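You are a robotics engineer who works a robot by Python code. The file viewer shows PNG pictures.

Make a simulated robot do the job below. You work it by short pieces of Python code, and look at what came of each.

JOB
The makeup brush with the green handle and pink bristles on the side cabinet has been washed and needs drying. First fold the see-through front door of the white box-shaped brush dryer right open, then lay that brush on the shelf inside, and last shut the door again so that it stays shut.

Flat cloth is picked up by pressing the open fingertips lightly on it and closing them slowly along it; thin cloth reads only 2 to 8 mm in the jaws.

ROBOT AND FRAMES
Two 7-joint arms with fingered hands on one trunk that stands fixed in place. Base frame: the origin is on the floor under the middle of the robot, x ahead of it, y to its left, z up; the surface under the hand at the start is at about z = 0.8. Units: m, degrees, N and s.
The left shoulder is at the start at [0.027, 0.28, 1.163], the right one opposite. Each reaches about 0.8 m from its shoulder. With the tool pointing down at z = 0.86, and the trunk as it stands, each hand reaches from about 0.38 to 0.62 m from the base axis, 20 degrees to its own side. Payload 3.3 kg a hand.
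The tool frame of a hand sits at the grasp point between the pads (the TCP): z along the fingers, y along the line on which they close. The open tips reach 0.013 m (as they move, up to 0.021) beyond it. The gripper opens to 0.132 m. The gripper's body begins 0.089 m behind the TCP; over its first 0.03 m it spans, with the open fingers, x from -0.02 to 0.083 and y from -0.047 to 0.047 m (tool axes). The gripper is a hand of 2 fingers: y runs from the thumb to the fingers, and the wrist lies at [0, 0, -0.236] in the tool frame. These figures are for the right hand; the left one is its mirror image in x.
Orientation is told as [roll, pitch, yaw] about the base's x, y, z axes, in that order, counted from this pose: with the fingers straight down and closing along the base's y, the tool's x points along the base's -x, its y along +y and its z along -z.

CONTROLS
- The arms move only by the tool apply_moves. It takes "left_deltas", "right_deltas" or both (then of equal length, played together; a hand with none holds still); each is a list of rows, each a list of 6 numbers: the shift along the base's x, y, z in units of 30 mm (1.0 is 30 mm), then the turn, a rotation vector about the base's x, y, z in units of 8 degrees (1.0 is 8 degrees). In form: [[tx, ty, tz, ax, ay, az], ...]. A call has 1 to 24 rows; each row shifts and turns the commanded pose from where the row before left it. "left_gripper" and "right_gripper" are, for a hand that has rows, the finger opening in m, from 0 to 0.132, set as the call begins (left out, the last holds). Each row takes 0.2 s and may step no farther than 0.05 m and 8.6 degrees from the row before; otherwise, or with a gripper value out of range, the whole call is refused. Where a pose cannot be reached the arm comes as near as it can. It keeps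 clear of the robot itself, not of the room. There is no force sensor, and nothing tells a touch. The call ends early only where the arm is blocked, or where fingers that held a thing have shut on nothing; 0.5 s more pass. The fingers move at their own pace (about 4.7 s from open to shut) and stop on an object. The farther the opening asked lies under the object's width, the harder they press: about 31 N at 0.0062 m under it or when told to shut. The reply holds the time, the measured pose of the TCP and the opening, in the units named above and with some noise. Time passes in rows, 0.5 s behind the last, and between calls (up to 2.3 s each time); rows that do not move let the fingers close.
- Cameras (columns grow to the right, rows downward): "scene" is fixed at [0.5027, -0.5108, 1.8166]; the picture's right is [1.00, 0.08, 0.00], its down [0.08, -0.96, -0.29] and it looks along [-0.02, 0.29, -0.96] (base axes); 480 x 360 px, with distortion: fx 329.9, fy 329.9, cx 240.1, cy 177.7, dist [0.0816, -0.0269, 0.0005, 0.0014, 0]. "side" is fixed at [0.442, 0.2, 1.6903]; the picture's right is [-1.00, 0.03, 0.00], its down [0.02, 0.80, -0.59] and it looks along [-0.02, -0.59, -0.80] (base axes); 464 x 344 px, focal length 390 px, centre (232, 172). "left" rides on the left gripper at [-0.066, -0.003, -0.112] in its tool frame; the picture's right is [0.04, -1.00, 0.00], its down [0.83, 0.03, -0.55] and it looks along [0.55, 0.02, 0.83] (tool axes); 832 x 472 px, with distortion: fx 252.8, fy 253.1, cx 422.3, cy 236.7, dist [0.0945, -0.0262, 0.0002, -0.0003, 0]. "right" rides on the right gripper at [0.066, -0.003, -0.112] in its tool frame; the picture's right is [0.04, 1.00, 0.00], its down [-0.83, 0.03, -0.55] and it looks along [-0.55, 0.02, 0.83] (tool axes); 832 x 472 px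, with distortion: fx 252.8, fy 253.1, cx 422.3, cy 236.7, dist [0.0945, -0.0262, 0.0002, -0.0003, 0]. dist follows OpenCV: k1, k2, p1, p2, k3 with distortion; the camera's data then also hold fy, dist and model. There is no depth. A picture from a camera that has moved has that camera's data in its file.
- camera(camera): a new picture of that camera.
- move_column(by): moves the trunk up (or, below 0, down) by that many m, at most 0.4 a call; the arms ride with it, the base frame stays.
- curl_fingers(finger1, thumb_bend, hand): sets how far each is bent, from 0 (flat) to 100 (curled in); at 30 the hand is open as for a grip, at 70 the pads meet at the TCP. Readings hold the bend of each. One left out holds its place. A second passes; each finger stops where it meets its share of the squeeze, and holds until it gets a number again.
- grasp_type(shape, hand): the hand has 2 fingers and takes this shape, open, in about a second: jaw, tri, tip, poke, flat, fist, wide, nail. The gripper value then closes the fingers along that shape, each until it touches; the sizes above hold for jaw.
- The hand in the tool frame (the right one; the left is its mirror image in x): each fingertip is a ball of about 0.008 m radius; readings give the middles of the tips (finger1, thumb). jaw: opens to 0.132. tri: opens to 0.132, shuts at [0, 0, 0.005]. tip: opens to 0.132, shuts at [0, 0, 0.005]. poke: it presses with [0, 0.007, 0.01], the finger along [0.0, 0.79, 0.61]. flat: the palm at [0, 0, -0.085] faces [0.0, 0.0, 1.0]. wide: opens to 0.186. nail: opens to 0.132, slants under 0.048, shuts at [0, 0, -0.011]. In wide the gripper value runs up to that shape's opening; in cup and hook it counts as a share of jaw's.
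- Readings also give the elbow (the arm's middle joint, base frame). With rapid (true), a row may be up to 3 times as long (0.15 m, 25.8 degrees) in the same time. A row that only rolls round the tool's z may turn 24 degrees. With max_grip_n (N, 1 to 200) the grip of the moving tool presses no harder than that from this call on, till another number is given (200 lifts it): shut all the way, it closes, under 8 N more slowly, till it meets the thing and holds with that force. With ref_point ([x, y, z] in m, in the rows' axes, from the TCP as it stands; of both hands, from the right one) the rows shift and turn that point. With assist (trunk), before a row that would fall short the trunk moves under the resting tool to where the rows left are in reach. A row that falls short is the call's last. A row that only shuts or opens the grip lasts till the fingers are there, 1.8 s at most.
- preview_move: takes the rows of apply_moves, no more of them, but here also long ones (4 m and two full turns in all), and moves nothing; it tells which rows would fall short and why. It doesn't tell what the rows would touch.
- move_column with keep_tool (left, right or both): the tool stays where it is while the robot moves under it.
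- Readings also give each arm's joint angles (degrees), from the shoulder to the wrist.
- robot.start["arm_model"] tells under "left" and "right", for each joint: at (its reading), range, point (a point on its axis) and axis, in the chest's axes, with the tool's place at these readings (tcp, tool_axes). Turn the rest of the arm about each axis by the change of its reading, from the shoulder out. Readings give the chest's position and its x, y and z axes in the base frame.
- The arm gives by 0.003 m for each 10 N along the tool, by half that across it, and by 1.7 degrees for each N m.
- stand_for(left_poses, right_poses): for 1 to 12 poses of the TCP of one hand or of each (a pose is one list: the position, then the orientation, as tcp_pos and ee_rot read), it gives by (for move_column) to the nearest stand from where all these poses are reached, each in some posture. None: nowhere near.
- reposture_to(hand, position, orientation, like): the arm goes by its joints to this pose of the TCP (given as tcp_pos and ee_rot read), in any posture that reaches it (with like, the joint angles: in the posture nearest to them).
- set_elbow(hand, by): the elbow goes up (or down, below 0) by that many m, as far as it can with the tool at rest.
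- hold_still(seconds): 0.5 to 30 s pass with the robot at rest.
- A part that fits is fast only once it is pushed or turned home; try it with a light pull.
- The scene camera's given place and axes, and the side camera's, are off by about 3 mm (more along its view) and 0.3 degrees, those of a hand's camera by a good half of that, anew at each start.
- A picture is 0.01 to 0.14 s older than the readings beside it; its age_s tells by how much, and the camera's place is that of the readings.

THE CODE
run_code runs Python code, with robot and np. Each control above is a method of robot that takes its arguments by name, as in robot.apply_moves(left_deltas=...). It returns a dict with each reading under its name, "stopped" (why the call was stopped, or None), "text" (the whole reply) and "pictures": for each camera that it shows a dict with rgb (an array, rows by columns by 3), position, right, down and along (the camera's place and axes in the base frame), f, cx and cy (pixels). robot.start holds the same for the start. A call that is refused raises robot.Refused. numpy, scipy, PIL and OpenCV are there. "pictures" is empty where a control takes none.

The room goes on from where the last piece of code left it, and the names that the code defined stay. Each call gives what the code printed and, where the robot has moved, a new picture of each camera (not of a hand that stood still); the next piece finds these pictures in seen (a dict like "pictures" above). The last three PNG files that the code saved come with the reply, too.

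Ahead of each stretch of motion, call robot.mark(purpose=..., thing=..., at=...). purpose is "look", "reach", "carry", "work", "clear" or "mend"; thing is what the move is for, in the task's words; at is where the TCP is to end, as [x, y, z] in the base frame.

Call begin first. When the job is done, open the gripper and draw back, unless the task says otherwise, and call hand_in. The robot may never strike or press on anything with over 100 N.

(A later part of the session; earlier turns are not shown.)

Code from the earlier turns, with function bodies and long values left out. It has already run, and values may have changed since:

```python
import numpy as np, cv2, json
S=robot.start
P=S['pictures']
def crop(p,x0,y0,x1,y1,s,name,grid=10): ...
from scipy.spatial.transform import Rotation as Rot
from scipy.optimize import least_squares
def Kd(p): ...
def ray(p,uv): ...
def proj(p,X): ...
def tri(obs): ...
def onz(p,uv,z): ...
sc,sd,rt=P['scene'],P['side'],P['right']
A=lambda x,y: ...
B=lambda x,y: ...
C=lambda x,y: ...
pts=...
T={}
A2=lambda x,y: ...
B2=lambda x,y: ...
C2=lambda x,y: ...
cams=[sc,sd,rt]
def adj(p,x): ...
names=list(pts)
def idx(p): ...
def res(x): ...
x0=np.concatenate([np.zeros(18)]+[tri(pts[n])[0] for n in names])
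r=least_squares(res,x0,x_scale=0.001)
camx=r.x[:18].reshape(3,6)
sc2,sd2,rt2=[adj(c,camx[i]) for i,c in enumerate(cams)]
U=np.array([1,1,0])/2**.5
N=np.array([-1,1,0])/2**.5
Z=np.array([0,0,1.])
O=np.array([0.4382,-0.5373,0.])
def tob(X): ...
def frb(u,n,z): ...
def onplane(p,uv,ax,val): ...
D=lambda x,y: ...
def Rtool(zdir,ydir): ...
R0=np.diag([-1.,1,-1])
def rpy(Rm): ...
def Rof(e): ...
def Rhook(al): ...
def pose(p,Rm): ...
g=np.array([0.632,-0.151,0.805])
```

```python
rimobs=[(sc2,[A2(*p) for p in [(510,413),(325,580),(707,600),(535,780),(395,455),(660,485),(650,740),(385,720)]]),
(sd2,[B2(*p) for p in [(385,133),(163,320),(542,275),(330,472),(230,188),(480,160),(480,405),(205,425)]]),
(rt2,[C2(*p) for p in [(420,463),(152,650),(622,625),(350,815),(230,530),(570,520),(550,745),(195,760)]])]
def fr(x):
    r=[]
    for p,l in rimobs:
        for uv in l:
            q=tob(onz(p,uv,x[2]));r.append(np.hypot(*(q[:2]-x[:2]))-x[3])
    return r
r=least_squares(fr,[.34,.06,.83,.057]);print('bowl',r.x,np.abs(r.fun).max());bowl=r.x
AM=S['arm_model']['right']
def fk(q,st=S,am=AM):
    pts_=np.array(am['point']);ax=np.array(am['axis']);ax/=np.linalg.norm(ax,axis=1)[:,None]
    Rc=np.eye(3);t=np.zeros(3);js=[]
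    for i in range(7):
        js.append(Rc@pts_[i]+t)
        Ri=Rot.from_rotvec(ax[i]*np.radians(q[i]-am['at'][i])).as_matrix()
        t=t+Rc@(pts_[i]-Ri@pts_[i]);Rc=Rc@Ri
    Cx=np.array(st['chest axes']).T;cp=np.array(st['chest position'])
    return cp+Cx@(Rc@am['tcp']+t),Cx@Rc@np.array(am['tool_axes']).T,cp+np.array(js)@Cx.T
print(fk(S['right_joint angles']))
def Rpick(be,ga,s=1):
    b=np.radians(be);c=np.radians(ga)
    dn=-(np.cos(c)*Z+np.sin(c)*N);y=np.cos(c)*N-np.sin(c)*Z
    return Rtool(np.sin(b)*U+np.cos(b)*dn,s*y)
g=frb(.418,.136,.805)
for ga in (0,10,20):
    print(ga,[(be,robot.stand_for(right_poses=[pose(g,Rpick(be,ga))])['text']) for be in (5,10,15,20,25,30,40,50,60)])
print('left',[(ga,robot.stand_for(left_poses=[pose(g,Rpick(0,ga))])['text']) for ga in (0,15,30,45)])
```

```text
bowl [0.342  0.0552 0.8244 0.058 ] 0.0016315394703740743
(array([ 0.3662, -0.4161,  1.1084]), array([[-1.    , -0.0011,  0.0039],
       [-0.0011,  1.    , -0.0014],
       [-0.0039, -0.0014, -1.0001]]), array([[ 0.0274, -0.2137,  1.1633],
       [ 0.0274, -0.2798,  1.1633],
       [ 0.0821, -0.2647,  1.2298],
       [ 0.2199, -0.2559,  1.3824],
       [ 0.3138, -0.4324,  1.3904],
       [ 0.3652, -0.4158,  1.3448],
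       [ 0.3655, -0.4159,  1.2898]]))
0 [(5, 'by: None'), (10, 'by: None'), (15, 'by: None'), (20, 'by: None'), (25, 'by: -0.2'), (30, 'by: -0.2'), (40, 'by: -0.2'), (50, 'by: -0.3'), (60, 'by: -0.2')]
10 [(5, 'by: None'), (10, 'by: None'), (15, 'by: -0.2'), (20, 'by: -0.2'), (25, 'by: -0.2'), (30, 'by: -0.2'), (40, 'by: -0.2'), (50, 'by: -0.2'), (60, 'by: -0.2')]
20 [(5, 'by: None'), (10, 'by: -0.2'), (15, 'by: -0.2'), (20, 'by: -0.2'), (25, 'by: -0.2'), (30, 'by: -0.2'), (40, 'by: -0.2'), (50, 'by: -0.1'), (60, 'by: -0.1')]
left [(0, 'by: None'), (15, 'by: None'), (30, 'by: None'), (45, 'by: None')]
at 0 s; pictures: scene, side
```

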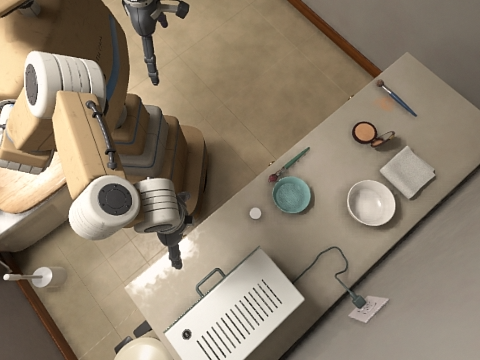

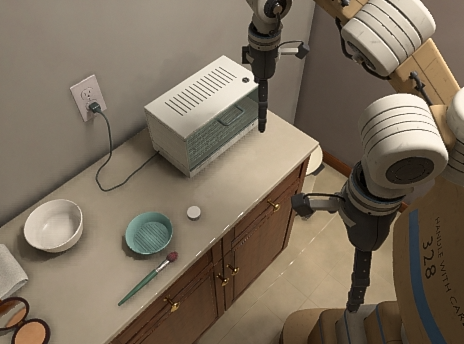

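```python
from scipy.spatial.transform import Slerp
cur={'p':np.array(S['right_tcp_pos']),'R':Rof(S['right_ee_rot'])}
def rows_of(poses,start=None):
    p,Rm=(cur['p'],cur['R']) if start is None else start
    out=[]
    for p2,R2 in poses:
        out.append(list(map(float,(p2-p)/.03))+list(map(float,np.degrees(Rot.from_matrix(R2@Rm.T).as_rotvec())/8)))
        p,Rm=p2,R2
    return out
def seg(a,b,n,ease=False):
    sl=Slerp([0,1],Rot.from_matrix([a[1],b[1]]))
    ts=np.arange(1,n+1)/n
    if ease:
        w=np.minimum(np.minimum(np.arange(1,n+1),np.arange(n,0,-1)),3.);ts=np.cumsum(w)/w.sum()
    return [(a[0]+(b[0]-a[0])*t,sl(min(t,1)).as_matrix()) for t in ts]
def here(): return (cur['p'],cur['R'])
log=[]
def show(r):
    print('stopped',r['stopped'],'t',r['clock'],'tcp box',tob(r['right_tcp_pos']),'cmd',tob(cur['p']),'rot',r['right_ee_rot'],rpy(cur['R']).round(1),'w',r['right_width'])
    print(' q',r['right_joint angles'],'elbow',r['right_elbow'],'tips',r['right_fingertips'],'bend',r['right_bend'],'chest',r['chest position'])
def go(poses,**kw):
    r=robot.apply_moves(right_deltas=rows_of(poses),**kw)
    cur['p'],cur['R']=poses[-1]
    log.append(r);show(r)
    if r['stopped']: print(r['text'])
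    return r
HN,HZ=0.0,0.838
def doorpt(th,a,b,u=0):
    # a: along door from hinge, b: out of the door
    t=np.radians(th)
    return frb(u,HN+a*np.sin(t)+b*np.cos(t),HZ+a*np.cos(t)-b*np.sin(t))
def hookpose(th,al,a=0.103,b=0.013):
    Rm=Rhook(al);return (doorpt(th,a,b)-0.005*Rm[:,2],Rm)
h0=hookpose(0,78);pre=(h0[0]-0.055*h0[1][:,2],h0[1])
print(tob(pre[0]),tob(h0[0]))
path=seg(here(),pre,4)+[h0]+[hookpose(t,78-t*68/90) for t in range(10,91,10)]
path.append((path[-1][0]-0.05*path[-1][1][:,2],path[-1][1]))
r=robot.preview_move(right_deltas=rows_of(path));print(r['text']);print(r.keys())
def ik(p,Rm,q0,st=S,w=0.002):
    lo,hi=np.array(AM['range']).T
    q0=np.clip(q0,lo+.01,hi-.01)
    def f(q):
        a,b,_=fk(q,st)
        return np.concatenate([(a-p)*100,Rot.from_matrix(b@Rm.T).as_rotvec()*20,(q-q0)*w])
    r=least_squares(f,q0,bounds=(lo,hi));return r.x,np.abs(r.fun[:6]).max()
q=np.array(S['right_joint angles'])
for p,Rm in path:
    q,e=ik(p,Rm,q);print(tob(p),q.round(0),round(e,3),fk(q)[2][3])
```

```text
[0.     0.0255 0.9997] [0.     0.014  0.9459]
right hand would fall short: row 8, 10, 11, 12, 13, 14, 15 (row 8: the arm would meet the robot's body; short by 0.018 m and 8.0 degrees; another posture of the arm reaches the last pose; with assist the robot looks for a place from which the rows are in reach)
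right fingertips at the last pose, as now bent (base frame): [[0.276, -0.481, 0.835], [0.381, -0.376, 0.835]]
dict_keys(['stopped', 'text', 'right hand would fall short', 'right fingertips at the last pose, as now bent (base frame)', 'pictures'])
[0.0267 0.1057 1.0788] [134.  -9. 104.  85.  84.  43.  72.] 0.001 [ 0.2491 -0.2592  1.3532]
[0.0178 0.079  1.0524] [127. -10.  98.  86.  83.  34.  35.] 0.001 [ 0.2701 -0.2583  1.3255]
[0.0089 0.0522 1.0261] [120.  -8.  94.  86.  82.  25.  -2.] 0.001 [ 0.2861 -0.2656  1.2995]
[0.     0.0255 0.9997] [115.  -4.  92.  84.  82.  16. -38.] 0.001 [ 0.2973 -0.287   1.2762]
[0.     0.014  0.9459] [109.  -3.  95.  83.  78.  10. -37.] 0.0 [ 0.3084 -0.2942  1.2438]
[0.     0.0324 0.9419] [106. -12.  93. 101.  74.  -0. -45.] 0.0 [ 0.3096 -0.2444  1.2324]
[-0.      0.0497  0.9348] [103. -21.  92. 116.  70. -11. -50.] 0.0 [ 0.3051 -0.2042  1.2162]
[-0.      0.0656  0.9248] [117. -23. 117. 127.  43. -20. -54.] 0.002 [ 0.2846 -0.1892  1.2695]
[-0.      0.0795  0.9122] [121. -23. 134. 135.  22. -35. -47.] 0.002 [ 0.2784 -0.1846  1.2798]
[-0.      0.0911  0.8975] [117. -23. 147. 138.  -2. -48. -29.] 0.407 [ 0.286  -0.1802  1.2573]
[0.     0.0999 0.8809] [108. -23. 147. 138. -12. -58. -16.] 1.914 [ 0.2973 -0.1802  1.2169]
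[0.     0.1058 0.8631] [ 97. -23. 147. 135. -31. -63.   5.] 3.195 [ 0.3026 -0.1802  1.1626]
[-0.      0.1085  0.8446] [ 65. -23. 147. 123. -84. -43.  59.] 3.722 [ 0.2611 -0.1802  1.018 ]
[0.     0.1079 0.8259] [ 56. -23. 147. 105. -84. -26.  49.] 3.622 [ 0.2364 -0.1802  0.9843]
[0.     0.1572 0.8346] [ 55. -23. 147. 108. -84. -28.  52.] 7.455 [ 0.2327 -0.1802  0.98  ]
at 0 s; pictures: scene, side
```

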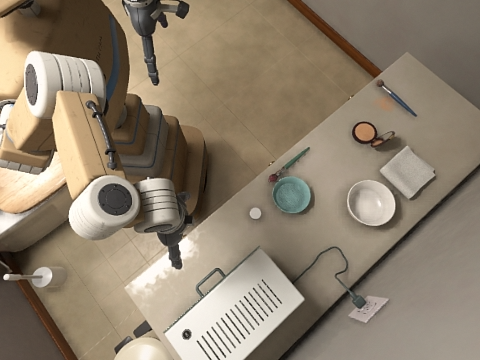

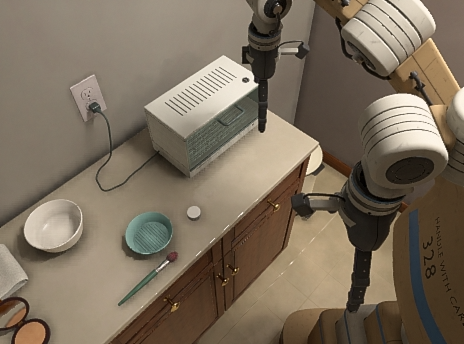

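```python
import time
lo,hi=np.array(AM['range']).T
_pts=np.array(AM['point']);_ax=np.array(AM['axis']);_ax/=np.linalg.norm(_ax,axis=1)[:,None]
_K=[np.array([[0,-a[2],a[1]],[a[2],0,-a[0]],[-a[1],a[0],0]]) for a in _ax];_K2=[k@k for k in _K];_at=np.array(AM['at'])
_tcp=np.array(AM['tcp']);_u,_,_v=np.linalg.svd(np.array(AM['tool_axes']).T);_TA=_u@_v
def fkj(q,ch):
    Rc=ch[1];t=ch[0];js=np.zeros((7,3));axs=np.zeros((7,3));d=np.radians(q-_at)
    for i in range(7):
        js[i]=Rc@_pts[i]+t;axs[i]=Rc@_ax[i]
        Rc=Rc@(np.eye(3)+np.sin(d[i])*_K[i]+(1-np.cos(d[i]))*_K2[i]);t=js[i]-Rc@_pts[i]
    p=Rc@_tcp+t
    return p,Rc@_TA,js,np.vstack([np.cross(axs,p-js).T,axs.T*.2])
def chest(st,dz=0,dx=0):
    u_,_,v_=np.linalg.svd(np.array(st['chest axes']).T)
    return (np.array(st['chest position'])+[dx,0,dz],u_@v_)
def ikf(p,Rm,q,ch,it=40,clip=True):
    q=np.array(q,float)
    for _ in range(it):
        a,b,js,J=fkj(q,ch)
        e=np.concatenate([p-a,cv2.Rodrigues(Rm@b.T)[0].ravel()*.2])
        n=np.linalg.norm(e)
        if n<1e-4: return q,js,J
        dq=np.degrees(J.T@np.linalg.solve(J@J.T+np.eye(6)*(1e-5+.05*n*n),e))
        q=q+dq*min(1,30/np.abs(dq).max())
        if clip:q=np.clip(q,lo,hi)
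    return None
def swivel(js):
    s,e,w=js[1],js[3],js[5];a=(w-s)/np.linalg.norm(w-s)
    o=np.array([0,-1.,0]);o-=a*(o@a);o/=np.linalg.norm(o);up=np.cross(o,a)
    return np.degrees(np.arctan2((e-s)@up,(e-s)@o))
rng=np.random.default_rng(0)
def sols(p,Rm,ch,n=120):
    out=[]
    for _ in range(n):
        s=ikf(p,Rm,lo+(hi-lo)*rng.random(7),ch)
        if s is not None: out.append((swivel(s[1]),np.minimum(s[0]-lo,hi-s[0]).min(),s[0],s[1][3]))
    return sorted(out,key=lambda x:x[0])
def summ(name,p,Rm,ch):
    o=sols(p,Rm,ch);print(name,len(o))
    for b in range(-180,180,30):
        c=[x for x in o if b<=x[0]<b+30]
        if c:
            x=max(c,key=lambda x:x[1]);print('   sw %4d margin %3d'%(x[0],x[1]),x[2].round(0),x[3].round(2))
ch0=chest(S)
t=time.time()
for th,al in ((0,78),(0,55),(30,55),(60,33),(90,10)):
    summ(f'hook {th} {al}',*hookpose(th,al),ch0)
print(time.time()-t)
ch2=chest(S,-.2,.02)
for s in (1,-1): summ(f'pick {s}',g,Rpick(35,5,s),ch2)
for s in (1,-1): summ(f'place {s}',frb(0,-.05,.87),Rpick(35,50,s),ch2)
```

```text
hook 0 78 28
   sw   56 margin  12 [ -38.  135.   17.   89.  -55.   22. -102.] [ 0.18 -0.48  1.31]
   sw   60 margin   9 [ -37.  137.   13.   90.  -51.   23. -100.] [ 0.19 -0.47  1.32]
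   sw  119 margin  18 [129.   4. 129.  91.  39.  27. -56.] [ 0.27 -0.32  1.32]
   sw  123 margin  22 [127.   2. 125.  91.  44.  25. -53.] [ 0.27 -0.32  1.32]
   sw  154 margin   3 [106.  -3.  92.  82.  81.   8. -36.] [ 0.31 -0.29  1.24]
hook 0 55 33
   sw -178 margin   0 [ 85. -19.  69. 112.  84. -25. -41.] [ 0.31 -0.21  1.14]
   sw   26 margin   5 [-51. 117.  50. 113. -79. -23. -90.] [ 0.16 -0.53  1.24]
   sw   40 margin  18 [-38. 125.  28. 114. -65. -18. -87.] [ 0.16 -0.51  1.28]
   sw   61 margin   5 [-31. 142.   4. 116. -43. -13. -80.] [ 0.18 -0.46  1.34]
   sw  117 margin   8 [134.  -5. 138. 117.  18. -10. -61.] [ 0.26 -0.27  1.34]
   sw  120 margin  11 [132.  -7. 135. 117.  21. -10. -60.] [ 0.26 -0.26  1.34]
   sw  150 margin   3 [110. -20. 104. 115.  54. -15. -49.] [ 0.3  -0.21  1.24]
hook 30 55 37
   sw   28 margin   1 [ 127.   62. -131.  126.  -83.  -26.  -74.] [ 0.17 -0.53  1.24]
   sw   45 margin  17 [-38. 130.  23. 127. -64. -23. -72.] [ 0.17 -0.5   1.3 ]
   sw   61 margin   3 [-33. 143.   7. 128. -47. -21. -69.] [ 0.19 -0.45  1.34]
   sw  110 margin   0 [137.  -5. 147. 128.   9. -19. -59.] [ 0.25 -0.27  1.35]
   sw  121 margin   9 [131. -13. 137. 128.  22. -19. -57.] [ 0.26 -0.23  1.33]
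hook 60 33 32
   sw -124 margin   4 [  9. -18.   9. 137.  79. -48.  19.] [ 0.09 -0.2   0.89]
   sw  -66 margin   6 [  -1.   23.   16.  137.  -73. -100. -161.] [ 0.04 -0.4   0.9 ]
   sw  -55 margin   6 [  -3.   33.    8.  137.  -60. -100. -162.] [ 0.03 -0.44  0.92]
   sw  -28 margin   6 [  -0.   58.  -18.  138.  -25. -100. -162.] [ 0.05 -0.52  1.  ]
   sw    2 margin   6 [  65.   74. -106.  138.   15. -100. -163.] [ 0.12 -0.55  1.11]
hook 90 10 21
   sw -121 margin   0 [-17. -23.  16. 116.  23.  -5.  75.] [-0.04 -0.17  0.9 ]
   sw  -92 margin  24 [-18.   1. -10. 114.  56. -10.  85.] [-0.05 -0.28  0.88]
   sw  -81 margin  16 [-16.  10. -20. 113.  67. -13.  88.] [-0.04 -0.32  0.88]
2.3554399013519287
pick 1 54
   sw -120 margin   7 [  74.  -15.    0.   53.   75. -100.  165.] [ 0.32 -0.2   0.9 ]
   sw -109 margin   8 [  64.  -14.    3.   69.   34. -102. -159.] [ 0.31 -0.21  0.86]
   sw   -1 margin   5 [ 93.  17. -60.  50. -78. -15. -19.] [ 0.33 -0.34  0.98]
   sw   23 margin  23 [105.  20. -94.  60. -61.   8.  -1.] [ 0.32 -0.35  1.03]
   sw   41 margin  25 [ 117.   18. -122.   67.  -40.   20.   16.] [ 0.31 -0.35  1.07]
   sw   60 margin   0 [ 126.   11. -147.   72.  -15.   26.   35.] [ 0.3  -0.32  1.1 ]
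   sw  110 margin   0 [123. -17. 147.  63.  55.  12.  88.] [ 0.3  -0.21  1.09]
   sw  126 margin   0 [116. -22. 125.  56.  69.  -1. 101.] [ 0.31 -0.19  1.06]
pick -1 45
   sw -121 margin   7 [ 74. -15.   1.  52.  76. -99. -17.] [ 0.32 -0.2   0.91]
   sw -111 margin   9 [  68.  -14.   -1.   63.   55. -102.    4.] [ 0.32 -0.21  0.87]
   sw  -89 margin   1 [ 75.  -8.  29.  47. -82. -95. 116.] [ 0.33 -0.25  0.9 ]
   sw   -6 margin   3 [ 91.  15. -54.  49. -80. -20. 158.] [ 0.33 -0.33  0.97]
   sw    4 margin   7 [ 96.  18. -68.  53. -75.  -9. 165.] [ 0.33 -0.34  0.99]
   sw   54 margin   7 [ 123.   14. -140.   71.  -23.   25. -151.] [ 0.3  -0.33  1.09]
   sw   60 margin   0 [ 126.   11. -147.   72.  -15.   26. -145.] [ 0.3  -0.32  1.1 ]
   sw  115 margin   4 [122. -18. 141.  61.  60.   9. -89.] [ 0.3  -0.2   1.08]
   sw  128 margin   0 [115. -23. 122.  55.  71.  -3. -78.] [ 0.31 -0.19  1.06]
place 1 58
   sw  -30 margin   0 [ 14.  68.  39. 104. -84. -19. -65.] [ 0.09 -0.56  0.88]
   sw    0 margin  30 [110. 100. -86. 108. -54.  -7. -55.] [ 0.03 -0.57  0.96]
   sw    6 margin  34 [ 81. 101. -64. 109. -47.  -5. -53.] [ 0.02 -0.57  0.98]
   sw   32 margin  31 [ 29. 116. -37. 111. -18.  -0. -42.] [ 0.02 -0.55  1.07]
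   sw   60 margin  12 [  3. 134. -42. 111.  15.   0. -30.] [ 0.07 -0.5   1.15]
   sw  108 margin  17 [146.  22. 115. 107.  67. -11. -11.] [ 0.21 -0.41  1.17]
   sw  125 margin   1 [134.  18. 105. 104.  83. -18.  -6.] [ 0.25 -0.4   1.14]
place -1 37
   sw  -30 margin   0 [ 14.  68.  39. 104. -84. -19. 115.] [ 0.09 -0.56  0.88]
   sw    0 margin  29 [110. 100. -86. 108. -54.  -7. 125.] [ 0.03 -0.57  0.96]
   sw    6 margin  34 [ 81. 101. -63. 109. -47.  -5. 127.] [ 0.02 -0.57  0.98]
   sw   43 margin  23 [ 18. 123. -37. 111.  -6.   1. 143.] [ 0.03 -0.53  1.11]
   sw   62 margin  11 [  2. 135. -42. 111.  17.   0. 151.] [ 0.07 -0.5   1.16]
   sw  118 margin   0 [139.  20. 109. 105.  76. -15. 172.] [ 0.23 -0.4   1.15]
at 0 s; pictures: none, as the robot has not moved
```

```python
def Rhook2(al,ps,s=1):
    # ps>0: wrist toward -u ; s=1 camera on top
    a=np.radians(al);c=np.radians(ps);dn=-(np.cos(a)*N+np.sin(a)*Z)
    return Rtool(np.cos(c)*dn+np.sin(c)*U,-s*U)
def fam(q):
    if q[0]>60 and q[2]>30: return 'F1'
    if q[0]>60 and q[2]<-30: return 'F2'
    return 'F3'
def best(p,Rm,ch,n=50):
    o=sols(p,Rm,ch,n);d={}
    for x in o:
        f=fam(x[2])
        if f not in d or x[1]>d[f][1]: d[f]=x
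    return d
for dz in (0,-.1,-.2,-.3):
    ch=chest(S,dz)
    for ps in (-60,-45,-30,0,30,45,60):
        line=''
        for th,al in ((0,75),(45,45),(90,10)):
            d=best(doorpt(th,.108,.013),Rhook2(al,ps),ch)
            line+=' | '+' '.join('%s:%2d(%4d)'%(f,d[f][1],d[f][0]) if f in d else ' '*11 for f in ('F1','F2','F3'))
        print('%4.1f %3d'%(dz,ps),line)
```

```text
0.0 -60  | F1:18(  98)                         |                                     | F1: 2( 142)             F3: 5(-110)
 0.0 -45  | F1:11( 135)                         |                                     |                                    
 0.0 -30  | F1:12( 133)                         |                                     |                         F3: 4(-115)
 0.0   0  | F1: 7( 154) F2: 8(  38) F3:16(  43) | F1: 0( 122) F2: 0(  49) F3: 7(  -8) |                         F3:25( -90)
 0.0  30  | F1: 7(  79) F2:18(   4) F3:28(  41) | F1: 5( 150) F2: 9( -34) F3: 9( -54) |                         F3:29( -52)
 0.0  45  | F1: 0(  97) F2:37(   1) F3:46(  14) | F1: 0(  21) F2:14(  -5) F3:20(  33) | F1: 0( -31)             F3:30( -88)
 0.0  60  | F1: 3(  53) F2:41(   0) F3:47(  11) | F1: 0(  42) F2:12( -14) F3: 0( -40) | F1: 3( -18)             F3:34( -83)
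-0.1 -60  | F1:17( 131)                         |                                     |                                    
-0.1 -45  | F1:17( 132)                         |                                     |                                    
-0.1 -30  | F1:12( 146)                         |                                     |                         F3: 2(-114)
-0.1   0  | F1:13( 117) F2: 0(  47) F3: 9(  58) | F1: 2( 124) F2: 0(  47) F3: 3(  58) |                         F3: 7( -98)
-0.1  30  | F1:16( 116) F2: 8(  19) F3:27(  44) | F1: 2( 100) F2: 3(   6) F3: 3(  44) | F1: 0( -26)             F3: 7( -28)
-0.1  45  | F1: 4(  74) F2: 8(   1) F3:36(  23) | F1: 3(  83) F2:12( -40) F3:11(  41) | F1: 8(  -4)             F3:16(-108)
-0.1  60  | F1: 5(  56) F2:40(   7) F3:45(  12) | F1: 0(  43) F2:23(   1) F3:23(  11) |                         F3:29( -95)
-0.2 -60  | F1:15( 134)                         |                                     |                                    
-0.2 -45  | F1:19( 125)                         |                                     |                                    
-0.2 -30  | F1:19( 129)                         |                                     |                         F3: 0(-115)
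-0.2   0  | F1:19( 123)                         | F1: 0( 127) F2: 0(  48) F3: 0(  63) |                                    
-0.2  30  | F1: 0(  97) F2: 0(  38) F3:20(  54) | F1: 4( 120)             F3: 6(  15) |                                    
-0.2  45  | F1: 0( 109)             F3:17(  62) | F1: 6( 111) F2:12(  12) F3:12(  37) |             F2: 1( -20) F3: 1( -51)
-0.2  60  | F1: 2(  84) F2: 0(   6) F3:40(  29) | F1: 0(  87) F2:23( -13) F3: 2( -33) |             F2: 6( -62) F3:14( -94)
-0.3 -60  |                                     |                                     |                                    
-0.3 -45  | F1: 9( 158)                         |                                     |                                    
-0.3 -30  | F1:15( 155)                         |                                     |                                    
-0.3   0  | F1: 4( 106)                         |                         F3: 0(  60) |                                    
-0.3  30  | F1: 4(  82)             F3: 2(  89) | F1: 0( 140)             F3:10(  33) |                                    
-0.3  45  | F1: 0(  76)             F3:16(  67) | F1: 0( 134)             F3:22(  31) |                                    
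-0.3  60  | F1: 0(  68) F2: 2(  47) F3:29(  49) |             F2:23(  12) F3:10(   2) |                         F3: 0(  63)
at 0 s; pictures: none, as the robot has not moved
```

```python
def ikm(p,Rm,q,ch,free7=True,it=25):
    # IK, then climb the joint margin in the null space
    global lo,hi
    l0,h0_=lo.copy(),hi.copy()
    if free7: lo[6],hi[6]=-999,999
    try:
        s=ikf(p,Rm,q,ch,80)
        if s is None: return None
        mg=lambda q:np.minimum(q-lo,hi-q).min()
        st=8
        for _ in range(it):
            nv=np.linalg.svd(s[2])[2][-1];c=[]
            for sg in (1,-1):
                t=ikf(p,Rm,s[0]+sg*st*nv,ch,10)
                if t is not None:c.append(t)
            c=[t for t in c if mg(t[0])>mg(s[0])+.02]
            if c:s=max(c,key=lambda t:mg(t[0]))
            else:
                st/=2
                if st<.9:break
        return mg(s[0]),s[0],s[1]
    finally: lo[:],hi[:]=l0,h0_
seeds=[np.array(x,float) for x in ([130,0,120,100,40,0,0],[110,-10,120,120,0,-50,0],[120,10,100,110,60,-30,90],[90,-10,130,110,-40,-60,0],[120,-10,130,70,50,10,90])]
def f1(p,Rm,ch):
    b=None
    for q in seeds:
        s=ikm(p,Rm,q,ch)
        if s is not None and s[1][0]+s[1][2]>130 and (b is None or s[0]>b[0]): b=s
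    return b
for dz in (0.1,0,-.1,-.2,-.3,-.4):
    ch=chest(S,dz)
    for ps in (-70,-55,-40,-20,20,40,55):
        line=''
        for th,al in ((0,75),(30,60),(60,35),(90,10)):
            b=f1(doorpt(th,.108,.013),Rhook2(al,ps),ch)
            line+=' | '+('%3d'%b[0] if b else '   ')
        print('%4.1f %3d'%(dz,ps),line,b[1].round(0) if b else '',b[2][3].round(2) if b else '')
for dz in (-.15,-.2,-.25,-.3):
    for be in (25,35,45):
        b=f1(g,Rpick(be,3),chest(S,dz));print(dz,be,(round(b[0]),b[1].round(0)) if b else None)
```

```text
0.1 -70  |     |  16 |  14 |      
 0.1 -55  |  17 |  10 |     |  11 [ 46. -11. 102.  14.   5.  91.  45.] [ 0.23 -0.25  1.05]
 0.1 -40  |  18 |   1 |     |   9 [ 35. -13. 112.  12. -73.  67. -19.] [ 0.18 -0.24  1.01]
 0.1 -20  |  16 |   2 |     |      
 0.1  20  |  22 |  20 |  15 |   1 [ 29. -21. 125.  81. -82. -21.  50.] [ 0.14 -0.2   1.01]
 0.1  40  |  12 |   8 |   6 |   7 [162. 136. 139.  79.  54.  12. 151.] [-0.03 -0.47  1.05]
 0.1  55  |     |     |     |   5 [164. 133. 141.  67.  47.  32. 160.] [-0.02 -0.48  1.05]
 0.0 -70  |     |  17 |  10 |  12 [ 64. -10. 116.  22.  44. 102.  73.] [ 0.28 -0.25  1.02]
 0.0 -55  |  23 |   0 |     |      
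 0.0 -40  |  14 |     |     |      
 0.0 -20  |  15 |   2 |     |      
 0.0  20  |  25 |  18 |   4 |      
 0.0  40  |  18 |  20 |     |  13 [157. 116. 134. 108.  64.  -4. 146.] [-0.02 -0.53  1.02]
 0.0  55  |   9 |  16 |     |  12 [157. 110. 134.  96.  59.  13. 162.] [-0.01 -0.55  1.05]
-0.1 -70  |  15 |  11 |     |      
-0.1 -55  |  22 |     |     |      
-0.1 -40  |  15 |     |     |      
-0.1 -20  |  15 |   2 |     |      
-0.1  20  |  25 |  19 |     |      
-0.1  40  |  19 |  18 |   2 |   8 [146.  96. 138. 130.  76. -14. 143.] [ 0.01 -0.57  1.01]
-0.1  55  |  15 |  13 |  11 |  10 [160.  88. 120. 117.  74.   3. 163.] [ 0.04 -0.57  1.05]
-0.2 -70  |  10 |  10 |     |      
-0.2 -55  |  18 |     |     |      
-0.2 -40  |  23 |     |     |      
-0.2 -20  |  21 |   2 |     |      
-0.2  20  |  16 |  15 |     |      
-0.2  40  |  11 |  10 |     |      
-0.2  55  |   7 |   5 |   4 |   2 [167.  66. 108. 133.  82.   0. 168.] [ 0.06 -0.56  1.05]
-0.3 -70  |     |   9 |     |      
-0.3 -55  |     |   8 |     |      
-0.3 -40  |  12 |   2 |     |      
-0.3 -20  |   9 |   4 |     |      
-0.3  20  |   5 |  10 |   1 |      
-0.3  40  |   5 |   3 |   4 |      
-0.3  55  |   2 |     |     |      
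-0.4 -70  |     |   8 |     |      
-0.4 -55  |     |  10 |     |      
-0.4 -40  |     |  14 |     |      
-0.4 -20  |     |  13 |     |      
-0.4  20  |     |   1 |     |      
-0.4  40  |     |     |   0 |      
-0.4  55  |     |     |     |      
-0.15 25 None
-0.15 35 (9, array([110., -14., 138.,  46.,  59.,   8.,  97.]))
-0.15 45 (7, array([112., -15., 140.,  60.,  58.,  -7.,  87.]))
-0.2 25 None
-0.2 35 (10, array([114., -13., 137.,  42.,  65.,  12., 103.]))
-0.2 45 (8, array([118., -15., 139.,  60.,  62.,  -3.,  89.]))
-0.25 25 None
-0.25 35 (12, array([114.,  -7., 135.,  24.,  72.,  18., 116.]))
-0.25 45 (9, array([122., -14., 138.,  56.,  65.,   1.,  94.]))
-0.3 25 None
-0.3 35 None
-0.3 45 (11, array([124., -12., 135.,  47.,  70.,   5., 102.]))
at 0 s; pictures: none, as the robot has not moved
```

```python
Rt=Rof(S['right_ee_rot']);pt=np.array(S['right_tcp_pos'])
def intool(p,uv,x,pt,Rt):
    o,v=ray(p,uv);o=Rt.T@(o-pt);v=Rt.T@v;return o+v*(x-o[0])/v[0]
for nm,uv,x in (('dip-',(258.5,217),.0095),('pip-',(247,262),.0105),('dip+',(573,230),.0095),('pip+',(589,277),.0105),('tip-',(277,213),0),('tip+',(557,224),0)):
    print(nm,intool(rt,uv,x,pt,Rt))
print(proj(rt,pt+np.array(S['right_fingertips'])@Rt.T))
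print(proj(sc2,pt+np.array(S['right_fingertips'])@Rt.T),proj(sd2,pt+np.array(S['right_fingertips'])@Rt.T))
crop(rt,200,180,360,420,4,'a.png')
crop(rt,490,190,650,430,4,'b.png')
```

```text
dip- [ 0.0095 -0.0684 -0.0173]
pip- [ 0.0105 -0.0561 -0.047 ]
dip+ [ 0.0095  0.0619 -0.0188]
pip+ [ 0.0105  0.0515 -0.0491]
tip- [ 0.     -0.0734  0.0035]
tip+ [0.     0.068  0.0026]
[[566.7274 221.5253]
 [276.1287 210.6782]]
[[186.3246 193.8616]
 [177.2519 263.0003]] [[262.3997 126.7025]
 [257.7366  78.5108]]
at 0 s; pictures: a.png, b.png
```

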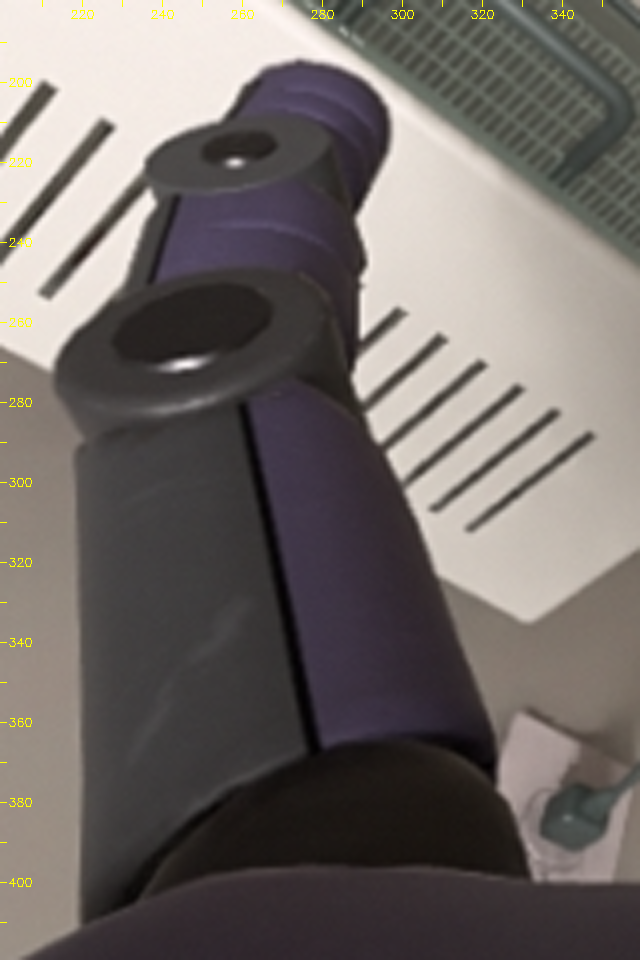

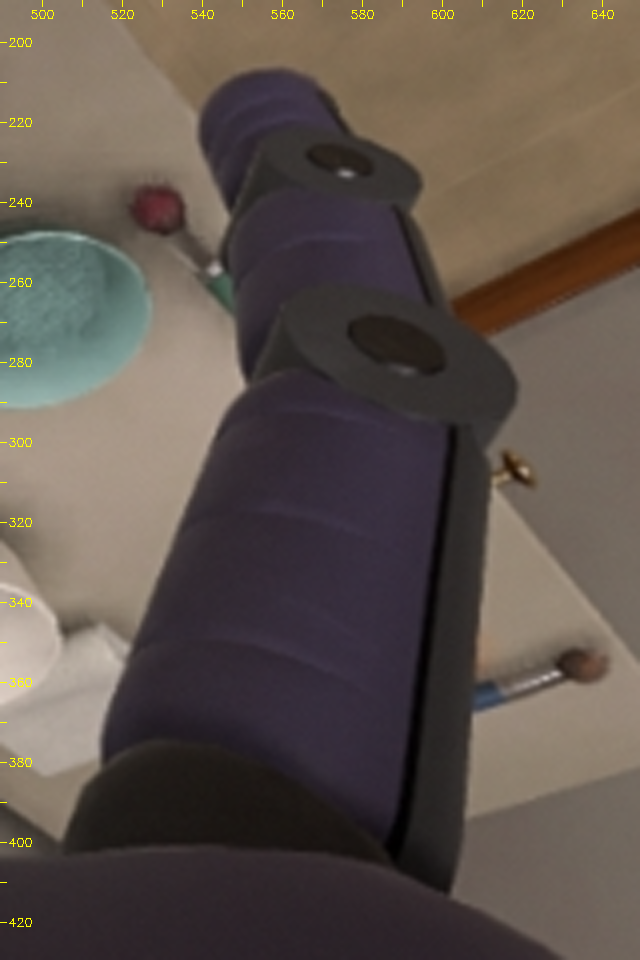

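```python
TIP=np.array([0,.074,.005])
def hp(th,al,ps,a=.103,b=.013,u=.008,tip=TIP):
    Rm=Rhook2(al,ps);return (doorpt(th,a,b,u)-Rm@tip,Rm)
seeds=[np.array(x,float) for x in ([130,0,120,100,40,0,0],[150,40,110,120,70,-30,90],[120,10,100,110,60,-30,90],[155,90,125,115,70,0,150])]
t=time.time()
for dz in (0,-.07,-.14):
    ch=chest(S,dz)
    for ps in (40,50,60,70,80):
        line=''
        for th,al in ((0,75),(15,65),(30,55),(45,45),(60,34),(75,22),(90,10)):
            b=f1(*hp(th,al,ps),ch)
            line+=' | '+('%3d (%4d %4d)'%(b[0],swivel(b[2]),b[1][6]) if b else ' '*15)
        print('%5.2f %3d'%(dz,ps),line,b[1].round(0) if b else '')
print(time.time()-t)
```

```text
0.00  40  |  18 (  99  290) |  20 (  98  270) |  13 (  91 -113) |   4 (  31  213) |   2 ( 126  -11) |  10 ( -23  136) |  11 ( -34  127) [159. 127. 135. 118.  60.  -8. 127.]
 0.00  50  |  15 (  85  -75) |  18 (  81  261) |  17 (  69  236) |   9 (  52 -152) |   7 (   9  175) |  14 ( -13  151) |  13 ( -26  139) [157. 118. 133. 114.  58.   1. 139.]
 0.00  60  |  12 (  69  -78) |  17 (  64 -103) |  18 (  52  232) |  17 (  34  207) |  16 (  11  182) |  16 (  -7  162) |  14 ( -21  149) [155. 111. 132. 108.  57.  13. 149.]
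 0.00  70  |   5 (  52  -77) |  14 (  43  254) |  15 (  37  233) |  16 (  24  211) |  18 (   9  190) |  16 (  -6  172) |  14 ( -19  158) [155. 108. 133. 100.  56.  26. 159.]
 0.00  80  |   0 (   9  267) |  10 (  21  257) |  13 (  20 -122) |  14 (  13  218) |  16 (   2  198) |  15 (  -9  181) |  12 ( -21  166) [157. 109. 134.  89.  55.  41. 167.]
-0.07  40  |  20 ( 103  296) |  19 ( 109  -81) |  12 ( 109  257) |                 |                 |                 |   9 ( -26  120) [160. 117. 132. 134.  68. -17. 120.]
-0.07  50  |  17 (  91  -68) |  16 (  96  270) |  15 (  90  247) |   3 (  58 -141) |                 |   1 (   1  150) |  13 ( -15  135) [156. 105. 130. 130.  66.  -6. 136.]
-0.07  60  |  14 (  77  288) |  12 (  82  266) |  11 (  75  242) |  11 (  58  216) |   6 (  35 -171) |   9 (  11  164) |  17 (  -8  148) [152.  97. 130. 124.  66.   6. 149.]
-0.07  70  |  11 (  59  287) |   9 (  64  -94) |   8 (  59  242) |   9 (  45 -141) |  10 (  26  195) |  12 (   9  174) |  17 (  -4  159) [151.  93. 130. 115.  67.  19. 160.]
-0.07  80  |   5 (  32  -74) |   6 (  43  267) |   5 (  41  245) |   6 (  31 -135) |   8 (  19  203) |  11 (   7  184) |  17 (  -5  170) [153.  93. 130. 104.  67.  32. 170.]
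-0.14  40  |  15 ( 108  307) |  14 ( 120  289) |  14 ( 122  -90) |                 |                 |                 |                 
-0.14  50  |  12 ( 100  -56) |  10 ( 111  283) |   9 ( 111  -99) |   3 (  91  233) |                 |                 |                 
-0.14  60  |   8 (  88  -58) |   6 (  99  -80) |   6 (  98  255) |   6 (  86 -130) |   0 (  54  198) |                 |   6 (   6  149) [155.  81. 120. 137.  77.   3. 149.]
-0.14  70  |   6 (  72  300) |   3 (  83  277) |   3 (  83  254) |   3 (  72 -130) |   4 (  50  203) |   6 (  26  179) |   8 (   9  161) [161.  77. 114. 127.  76.  16. 162.]
-0.14  80  |   3 (  51  -59) |   0 (  63  -80) |                 |   0 (  55  233) |   2 (  39  210) |   4 (  23  189) |   7 (  10  173) [162.  78. 114. 116.  76.  28. 173.]
2.6635453701019287
at 0 s; pictures: none, as the robot has not moved
```

```python
TH=np.array([0,-.0747,.005])
def hp(th,al,ps,a=.103,b=.013,u=.006,tip=TH):
    Rm=Rhook2(al,ps,-1);return (doorpt(th,a,b,u)-Rm@tip,Rm)
for ps0,ps1 in ((35,60),(45,60),(55,60),(45,68),(55,68)):
    h0=hp(0,80,ps0);pre=hp(0,80,ps0,a=.16,b=.022,u=-.01)
    path=seg(here(),pre,3)+[h0]+[hp(t,80-t*68/90,min(ps1,ps0+(ps1-ps0)*t/45)) for t in range(5,91,5)]
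    path.append(hp(90,12,ps1,a=.15,b=.003,u=-.02))
    r=robot.preview_move(right_deltas=rows_of(path));print(ps0,ps1,r['text'])
    print(tob(pre[0]),rpy(pre[1]),np.degrees(Rot.from_matrix(pre[1]@cur['R'].T).magnitude()))
print('knob',tob(tri([(sd2,(180+582/6-.5,90+700/6-.5)),(rt2,(436.5,61))])[0]))
print('edge',tob(onz(sc2,A2(660,0),.793)),tob(onz(sc2,(124.5,287),.793)))
```

```text
35 60 every row is in reach
right fingertips at the last pose, as now bent (base frame): [[0.28, -0.303, 0.864], [0.316, -0.444, 0.837]]
[0.0483 0.0302 1.0442] [ 35. -10. -45.] 54.76327664213752
45 60 every row is in reach
right fingertips at the last pose, as now bent (base frame): [[0.28, -0.303, 0.864], [0.316, -0.444, 0.837]]
[0.0393 0.0318 1.0535] [ 45. -10. -45.] 60.630569282915026
55 60 every row is in reach
right fingertips at the last pose, as now bent (base frame): [[0.28, -0.303, 0.864], [0.316, -0.444, 0.837]]
[0.0288 0.0331 1.0611] [ 55. -10. -45.] 67.39277584887576
45 68 every row is in reach
right fingertips at the last pose, as now bent (base frame): [[0.26, -0.31, 0.865], [0.316, -0.444, 0.837]]
[0.0393 0.0318 1.0535] [ 45. -10. -45.] 60.630569282915026
55 68 every row is in reach
right fingertips at the last pose, as now bent (base frame): [[0.26, -0.31, 0.865], [0.316, -0.444, 0.837]]
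[0.0288 0.0331 1.0611] [ 55. -10. -45.] 67.39277584887576
knob [0.0007 0.1949 0.6946]
edge [0.5274 0.1771 0.793 ] [-0.2072  0.1722  0.793 ]
at 0 s; pictures: scene, side
```

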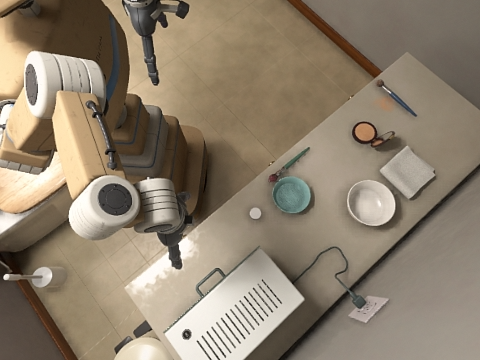

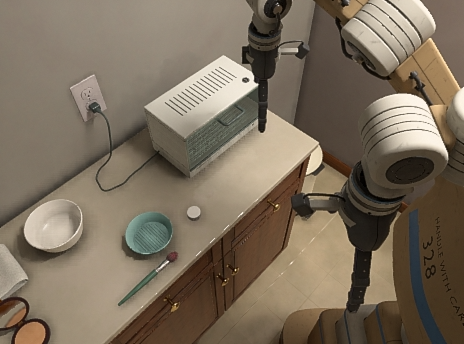

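```python
pre=hp(0,80,40,a=.150,b=.021,u=-.008)
robot.mark(purpose='reach',thing='handle of the front door of the brush dryer',at=list(map(float,hp(0,80,40)[0])))
r=go(seg(here(),pre,9,True))
```

```text
stopped None t 2.5 tcp box [0.0448 0.0308 1.0379] cmd [0.046  0.03   1.0391] rot [40.1, -9.8, -44.8] [ 40. -10. -45.] w 0.1319
 q [146.3, 25.0, 125.5, 91.1, 67.0, 24.2, 118.4] elbow [0.1881, -0.425, 1.3607] tips [[0.0001, 0.074, 0.0053], [0.0002, -0.0746, 0.0055]] bend [30.0, 30.0] chest [0.0106, -0.0038, 1.1629]
at 2 s; pictures: scene, right, side
```

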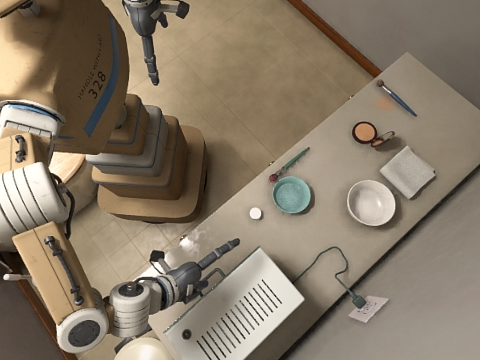

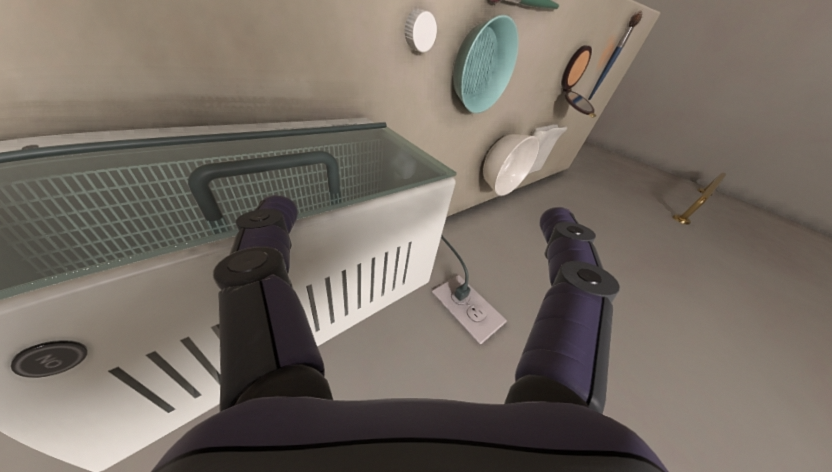

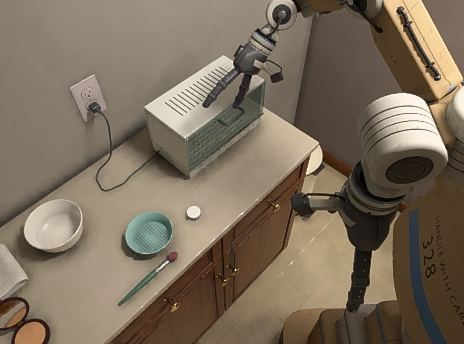

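```python
P1=dict(seen);r1=P1['right'];R1=log[-1]
print({k:v for k,v in r1.items() if k!='rgb'})
crop(r1,170,110,470,250,4,'a.png')
crop(r1,0,130,260,472,3,'b.png')
crop(r1,380,0,660,300,3,'c.png')
for k in T: print(k,proj(r1,T[k])[0].round(1))
```

```text
{'position': array([ 0.3411, -0.4801,  1.1083]), 'right': array([0.4357, 0.6462, 0.6266]), 'down': array([ 0.2946, -0.7602,  0.5791]), 'along': array([ 0.8506, -0.0677, -0.5216]), 'f': 252.8, 'cx': 422.3, 'cy': 236.7, 'fy': 253.1, 'dist': array([ 0.0945, -0.0262,  0.0002, -0.0003,  0.    ]), 'model': 'radial', 'age_s': 0.104}
top back + [427.1 282.7]
top front + [450.8 178. ]
door top + [453.1 174.2]
door top - [102.5 298.5]
top back - [ 90.9 480.6]
button [ 41.  363.4]
hinge + [382.3 125.5]
handle corner + [323.8 158.5]
handle corner - [190.8 180.3]
handle base + [330.9 198.3]
handle base - [210.6 226.7]
slot end +f [408.  243.2]
slot end +b [401.  285.8]
cap [421.8  32.8]
bristle [494.8 -11.1]
ferrule/handle [520.2  -4. ]
handle end [555.2   6.1]
at 2 s; pictures: a.png, b.png, c.png
```

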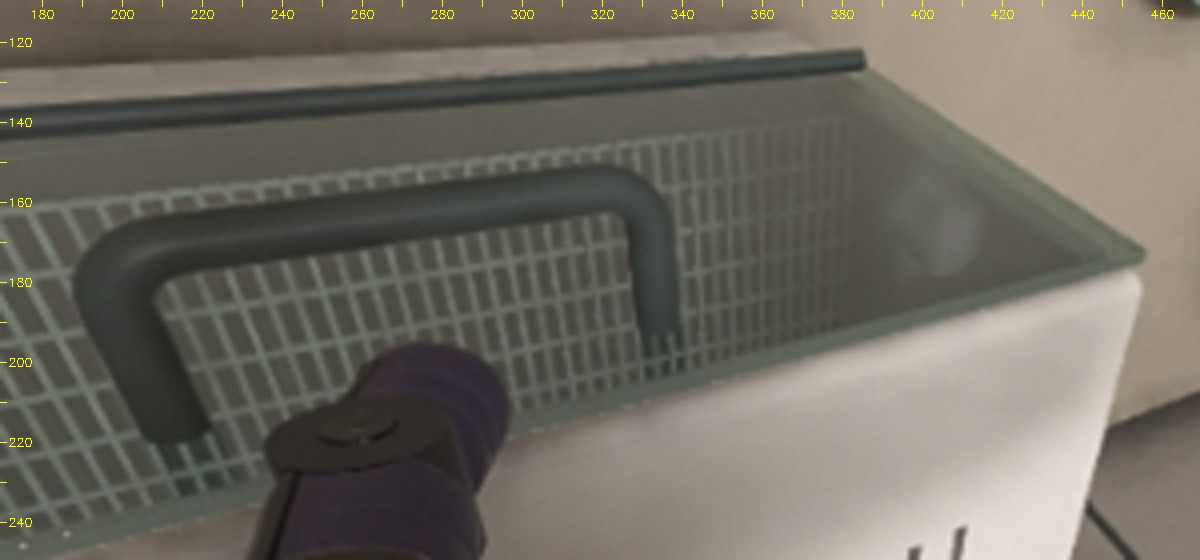

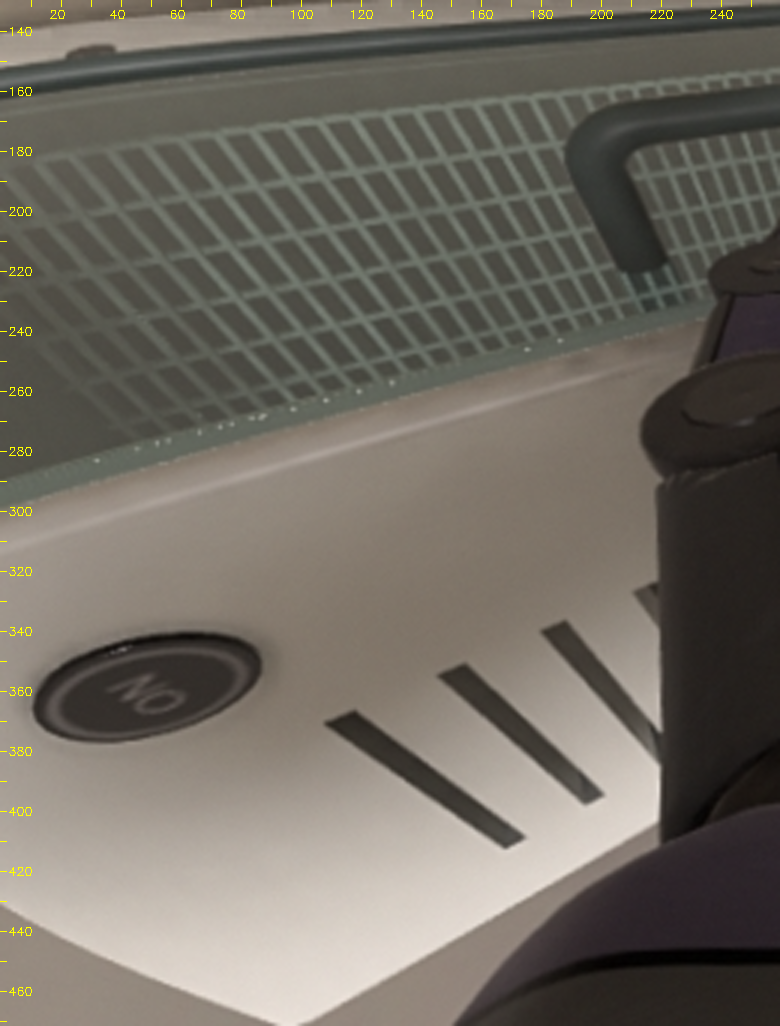

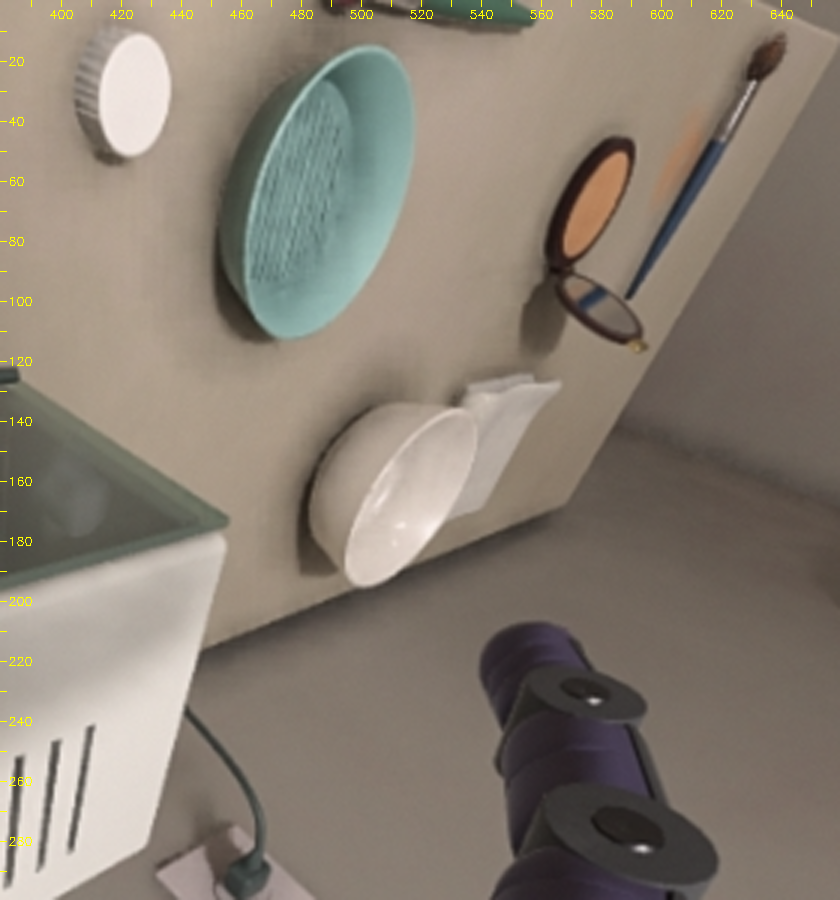

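```python
E=lambda x,y:(170+x/4-.5,110+y/4-.5)
F=lambda x,y:(0+x/3-.5,130+y/3-.5)
G=lambda x,y:(380+x/3-.5,0+y/3-.5)
sc['cam']='scene';sd['cam']='side';rt['cam']='right';r1['cam']='right'
obs={k:list(v) for k,v in pts.items()}
obs['top back +'].append((r1,G(148,846)))
obs['door top +'].append((r1,E(1143,256)))
obs['button'].append((r1,F(147,690)))
obs['hinge +'].append((r1,E(864,59)))
obs['slot end +f'].append((r1,G(91,726)));obs['slot end +b'].append((r1,G(71,852)))
obs['cap'].append((r1,G(135,95)))
obs['slot end -f']=[(sc,A(285,664)),(sd,B(638,197)),(rt,C(301,363)),(r1,F(340,717))]
obs['slot end -b']=[(sd,B(536,132)),(rt,C(221,488)),(r1,F(515,843))]
obs['slot2 -f']=[(sc,A(313,635)),(sd,B(616,212)),(rt,C(349,394)),(r1,F(451,670))]
obs['led']=[(sd,B(738,477)),(rt,C(593,141)),(r1,F(91,53))]
obs['top back -']=[(sd,B(560,58)),(rt,C(28,440)),(r1,F(290,1029))]
for k in ('handle corner +','handle corner -','handle base +','handle base -'): del obs[k]
obs['hc+']=[(sc,A(405,234)),(sd,B(577,479)),(rt,C(827,440)),(r1,E(637,197))]
obs['hc-']=[(sc,A(282,345)),(sd,B(684,398)),(rt,C(672,318)),(r1,E(124,262))]
obs['leg-']=[(rt,C(625,362)),(r1,E(177,432)),(sd,B(638,366))]
def adjc(p,x):
    q=dict(p);M=np.array([p['right'],p['down'],p['along']]).T
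    U_,_,Vt=np.linalg.svd(M);M=U_@Vt
    q['position']=p['position']+M@x[:3];M=M@Rot.from_rotvec(x[3:]).as_matrix()
    q['right'],q['down'],q['along']=M.T
    return q
CI={'scene':0,'side':1,'right':2}
known=[(rt,pt+Rt@np.array(S['right_fingertips'][0]),(557.5,222),2.),(rt,pt+Rt@np.array(S['right_fingertips'][1]),(279,211),2.)]
def ba(obs,known):
    names=list(obs)
    def res(x):
        cx=x[:18].reshape(3,6);r=[];cache={}
        def cam(p):
            if id(p) not in cache: cache[id(p)]=adjc(p,cx[CI[p['cam']]])
            return cache[id(p)]
        for i,s in enumerate([1,1,.6]):
            r+=list(cx[i,:3]/(np.array([.003,.003,.006])*s));r+=list(cx[i,3:]/np.radians(.3*s))
        for j,n in enumerate(names):
            X=x[18+3*j:21+3*j]
            for p,uv in obs[n]: r+=list((proj(cam(p),X)[0]-uv)/(0.7 if p['cam']=='right' else .4))
        for p,X,uv,s in known: r+=list((proj(cam(p),X)[0]-uv)/s)
        return np.array(r)
    x0=np.concatenate([np.zeros(18)]+[tri(obs[n])[0] for n in names])
    r=least_squares(res,x0,x_scale=0.001,loss='soft_l1')
    return r.x[:18].reshape(3,6),{n:r.x[18+3*j:21+3*j] for j,n in enumerate(names)},r
for kn in ([],known):
    CX,T,r=ba(obs,kn);print(r.cost,CX,r.fun[-4:])
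    for k in T: print('  ',k,tob(T[k]))
cal=lambda p,c:adjc(p,CX[CI[c]])
r1c=cal(r1,'right');rtc=cal(rt,'right');scc=cal(sc,'scene');sdc=cal(sd,'side')
def uline(l):
    # a line along u seen in several views -> (n,z)
    A_=[];b_=[]
    for p,uv in l:
        o,v=ray(p,uv);o=tob(o)[1:];v=np.array([v@N,v@Z]);m=np.array([v[1],-v[0]])/np.linalg.norm(v);A_.append(m);b_.append(m@o)
    x=np.linalg.lstsq(np.array(A_),np.array(b_),rcond=None)[0];return x,np.array(A_)@x-b_
print('bar',uline([(scc,A(345,279)),(sdc,B(632,443)),(rtc,D(520,490)),(r1c,E(400,211)),(r1c,E(250,233))]))
print('hinge',uline([(sdc,B(560,599)),(rtc,D(500,367)),(r1c,E(400,91)),(r1c,F(100,68))]))
print('mesh front',uline([(sdc,B(380,695)),(rtc,D(163,132)),(r1c,E(300,174)),(r1c,F(300,120))]))
print('thumb',tob(np.array(R1['right_tcp_pos'])+Rof(R1['right_ee_rot'])@TH))
```

```text
15.31763471787946 [[-0.0002  0.0002  0.0052  0.0015  0.0005  0.0029]
 [-0.0018 -0.0001  0.0025 -0.0026 -0.0044 -0.    ]
 [ 0.0012  0.0022 -0.0019  0.0005  0.0015 -0.0016]] [0.1571 1.7587 0.745  1.3543]
   top back + [ 0.1498 -0.1596  0.9719]
   top front + [ 0.1495 -0.0027  0.9678]
   door top + [0.1498 0.0013 0.9692]
   door top - [-0.1452  0.0017  0.9696]
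   button [-0.107  -0.037   0.9742]
   hinge + [0.1523 0.0025 0.8447]
   slot end +f [ 0.1019 -0.0623  0.9731]
   slot end +b [ 0.1018 -0.1311  0.973 ]
   cap [0.2214 0.0875 0.8147]
   bristle [0.3398 0.1369 0.8069]
   ferrule/handle [0.3919 0.1372 0.8102]
   handle end [0.4996 0.1369 0.8046]
   slot end -f [-0.0972 -0.0629  0.9727]
   slot end -b [-0.096  -0.1274  0.9751]
   slot2 -f [-0.0829 -0.0625  0.9732]
   led [-0.107  -0.0026  0.8226]
   top back - [-0.1453 -0.159   0.9712]
   hc+ [0.0353 0.0274 0.9532]
   hc- [-0.0299  0.0281  0.9542]
   leg- [-0.0328 -0.0007  0.9504]
17.8945490501537 [[-0.0008 -0.0003  0.0035  0.003  -0.0008  0.0023]
 [-0.001  -0.      0.0013 -0.0026 -0.0035 -0.0007]
 [ 0.0016  0.0014 -0.0045 -0.      0.004  -0.002 ]] [-0.0342 -1.1144 -1.1912 -1.2421]
   top back + [ 0.1496 -0.1574  0.9735]
   top front + [ 0.1492 -0.0006  0.9692]
   door top + [0.1495 0.0034 0.9707]
   door top - [-0.1456  0.0036  0.9711]
   button [-0.1075 -0.0352  0.9752]
   hinge + [0.152  0.0047 0.8464]
   slot end +f [ 0.1016 -0.0603  0.9745]
   slot end +b [ 0.1015 -0.1289  0.9746]
   cap [0.221  0.0898 0.8164]
   bristle [0.3394 0.1395 0.8092]
   ferrule/handle [0.3914 0.1398 0.8126]
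   handle end [0.499  0.1395 0.8071]
   slot end -f [-0.0976 -0.0611  0.9738]
   slot end -b [-0.0963 -0.1254  0.9764]
   slot2 -f [-0.0833 -0.0607  0.9743]
   led [-0.1071 -0.0005  0.8244]
   top back - [-0.1454 -0.1568  0.9726]
   hc+ [0.0349 0.0295 0.9545]
   hc- [-0.0303  0.0301  0.9554]
   leg- [-0.0332  0.0011  0.9515]
bar (array([0.0327, 0.9557]), array([-0.    , -0.0003,  0.0006, -0.    , -0.0004]))
hinge (array([0.0064, 0.8483]), array([-0.0003,  0.001 ,  0.    , -0.0008]))
mesh front (array([-0.0006,  0.8685]), array([-0.0002,  0.0008,  0.    , -0.0006]))
thumb [-0.0091  0.0217  0.9867]
at 2 s; pictures: none, as the robot has not moved
```

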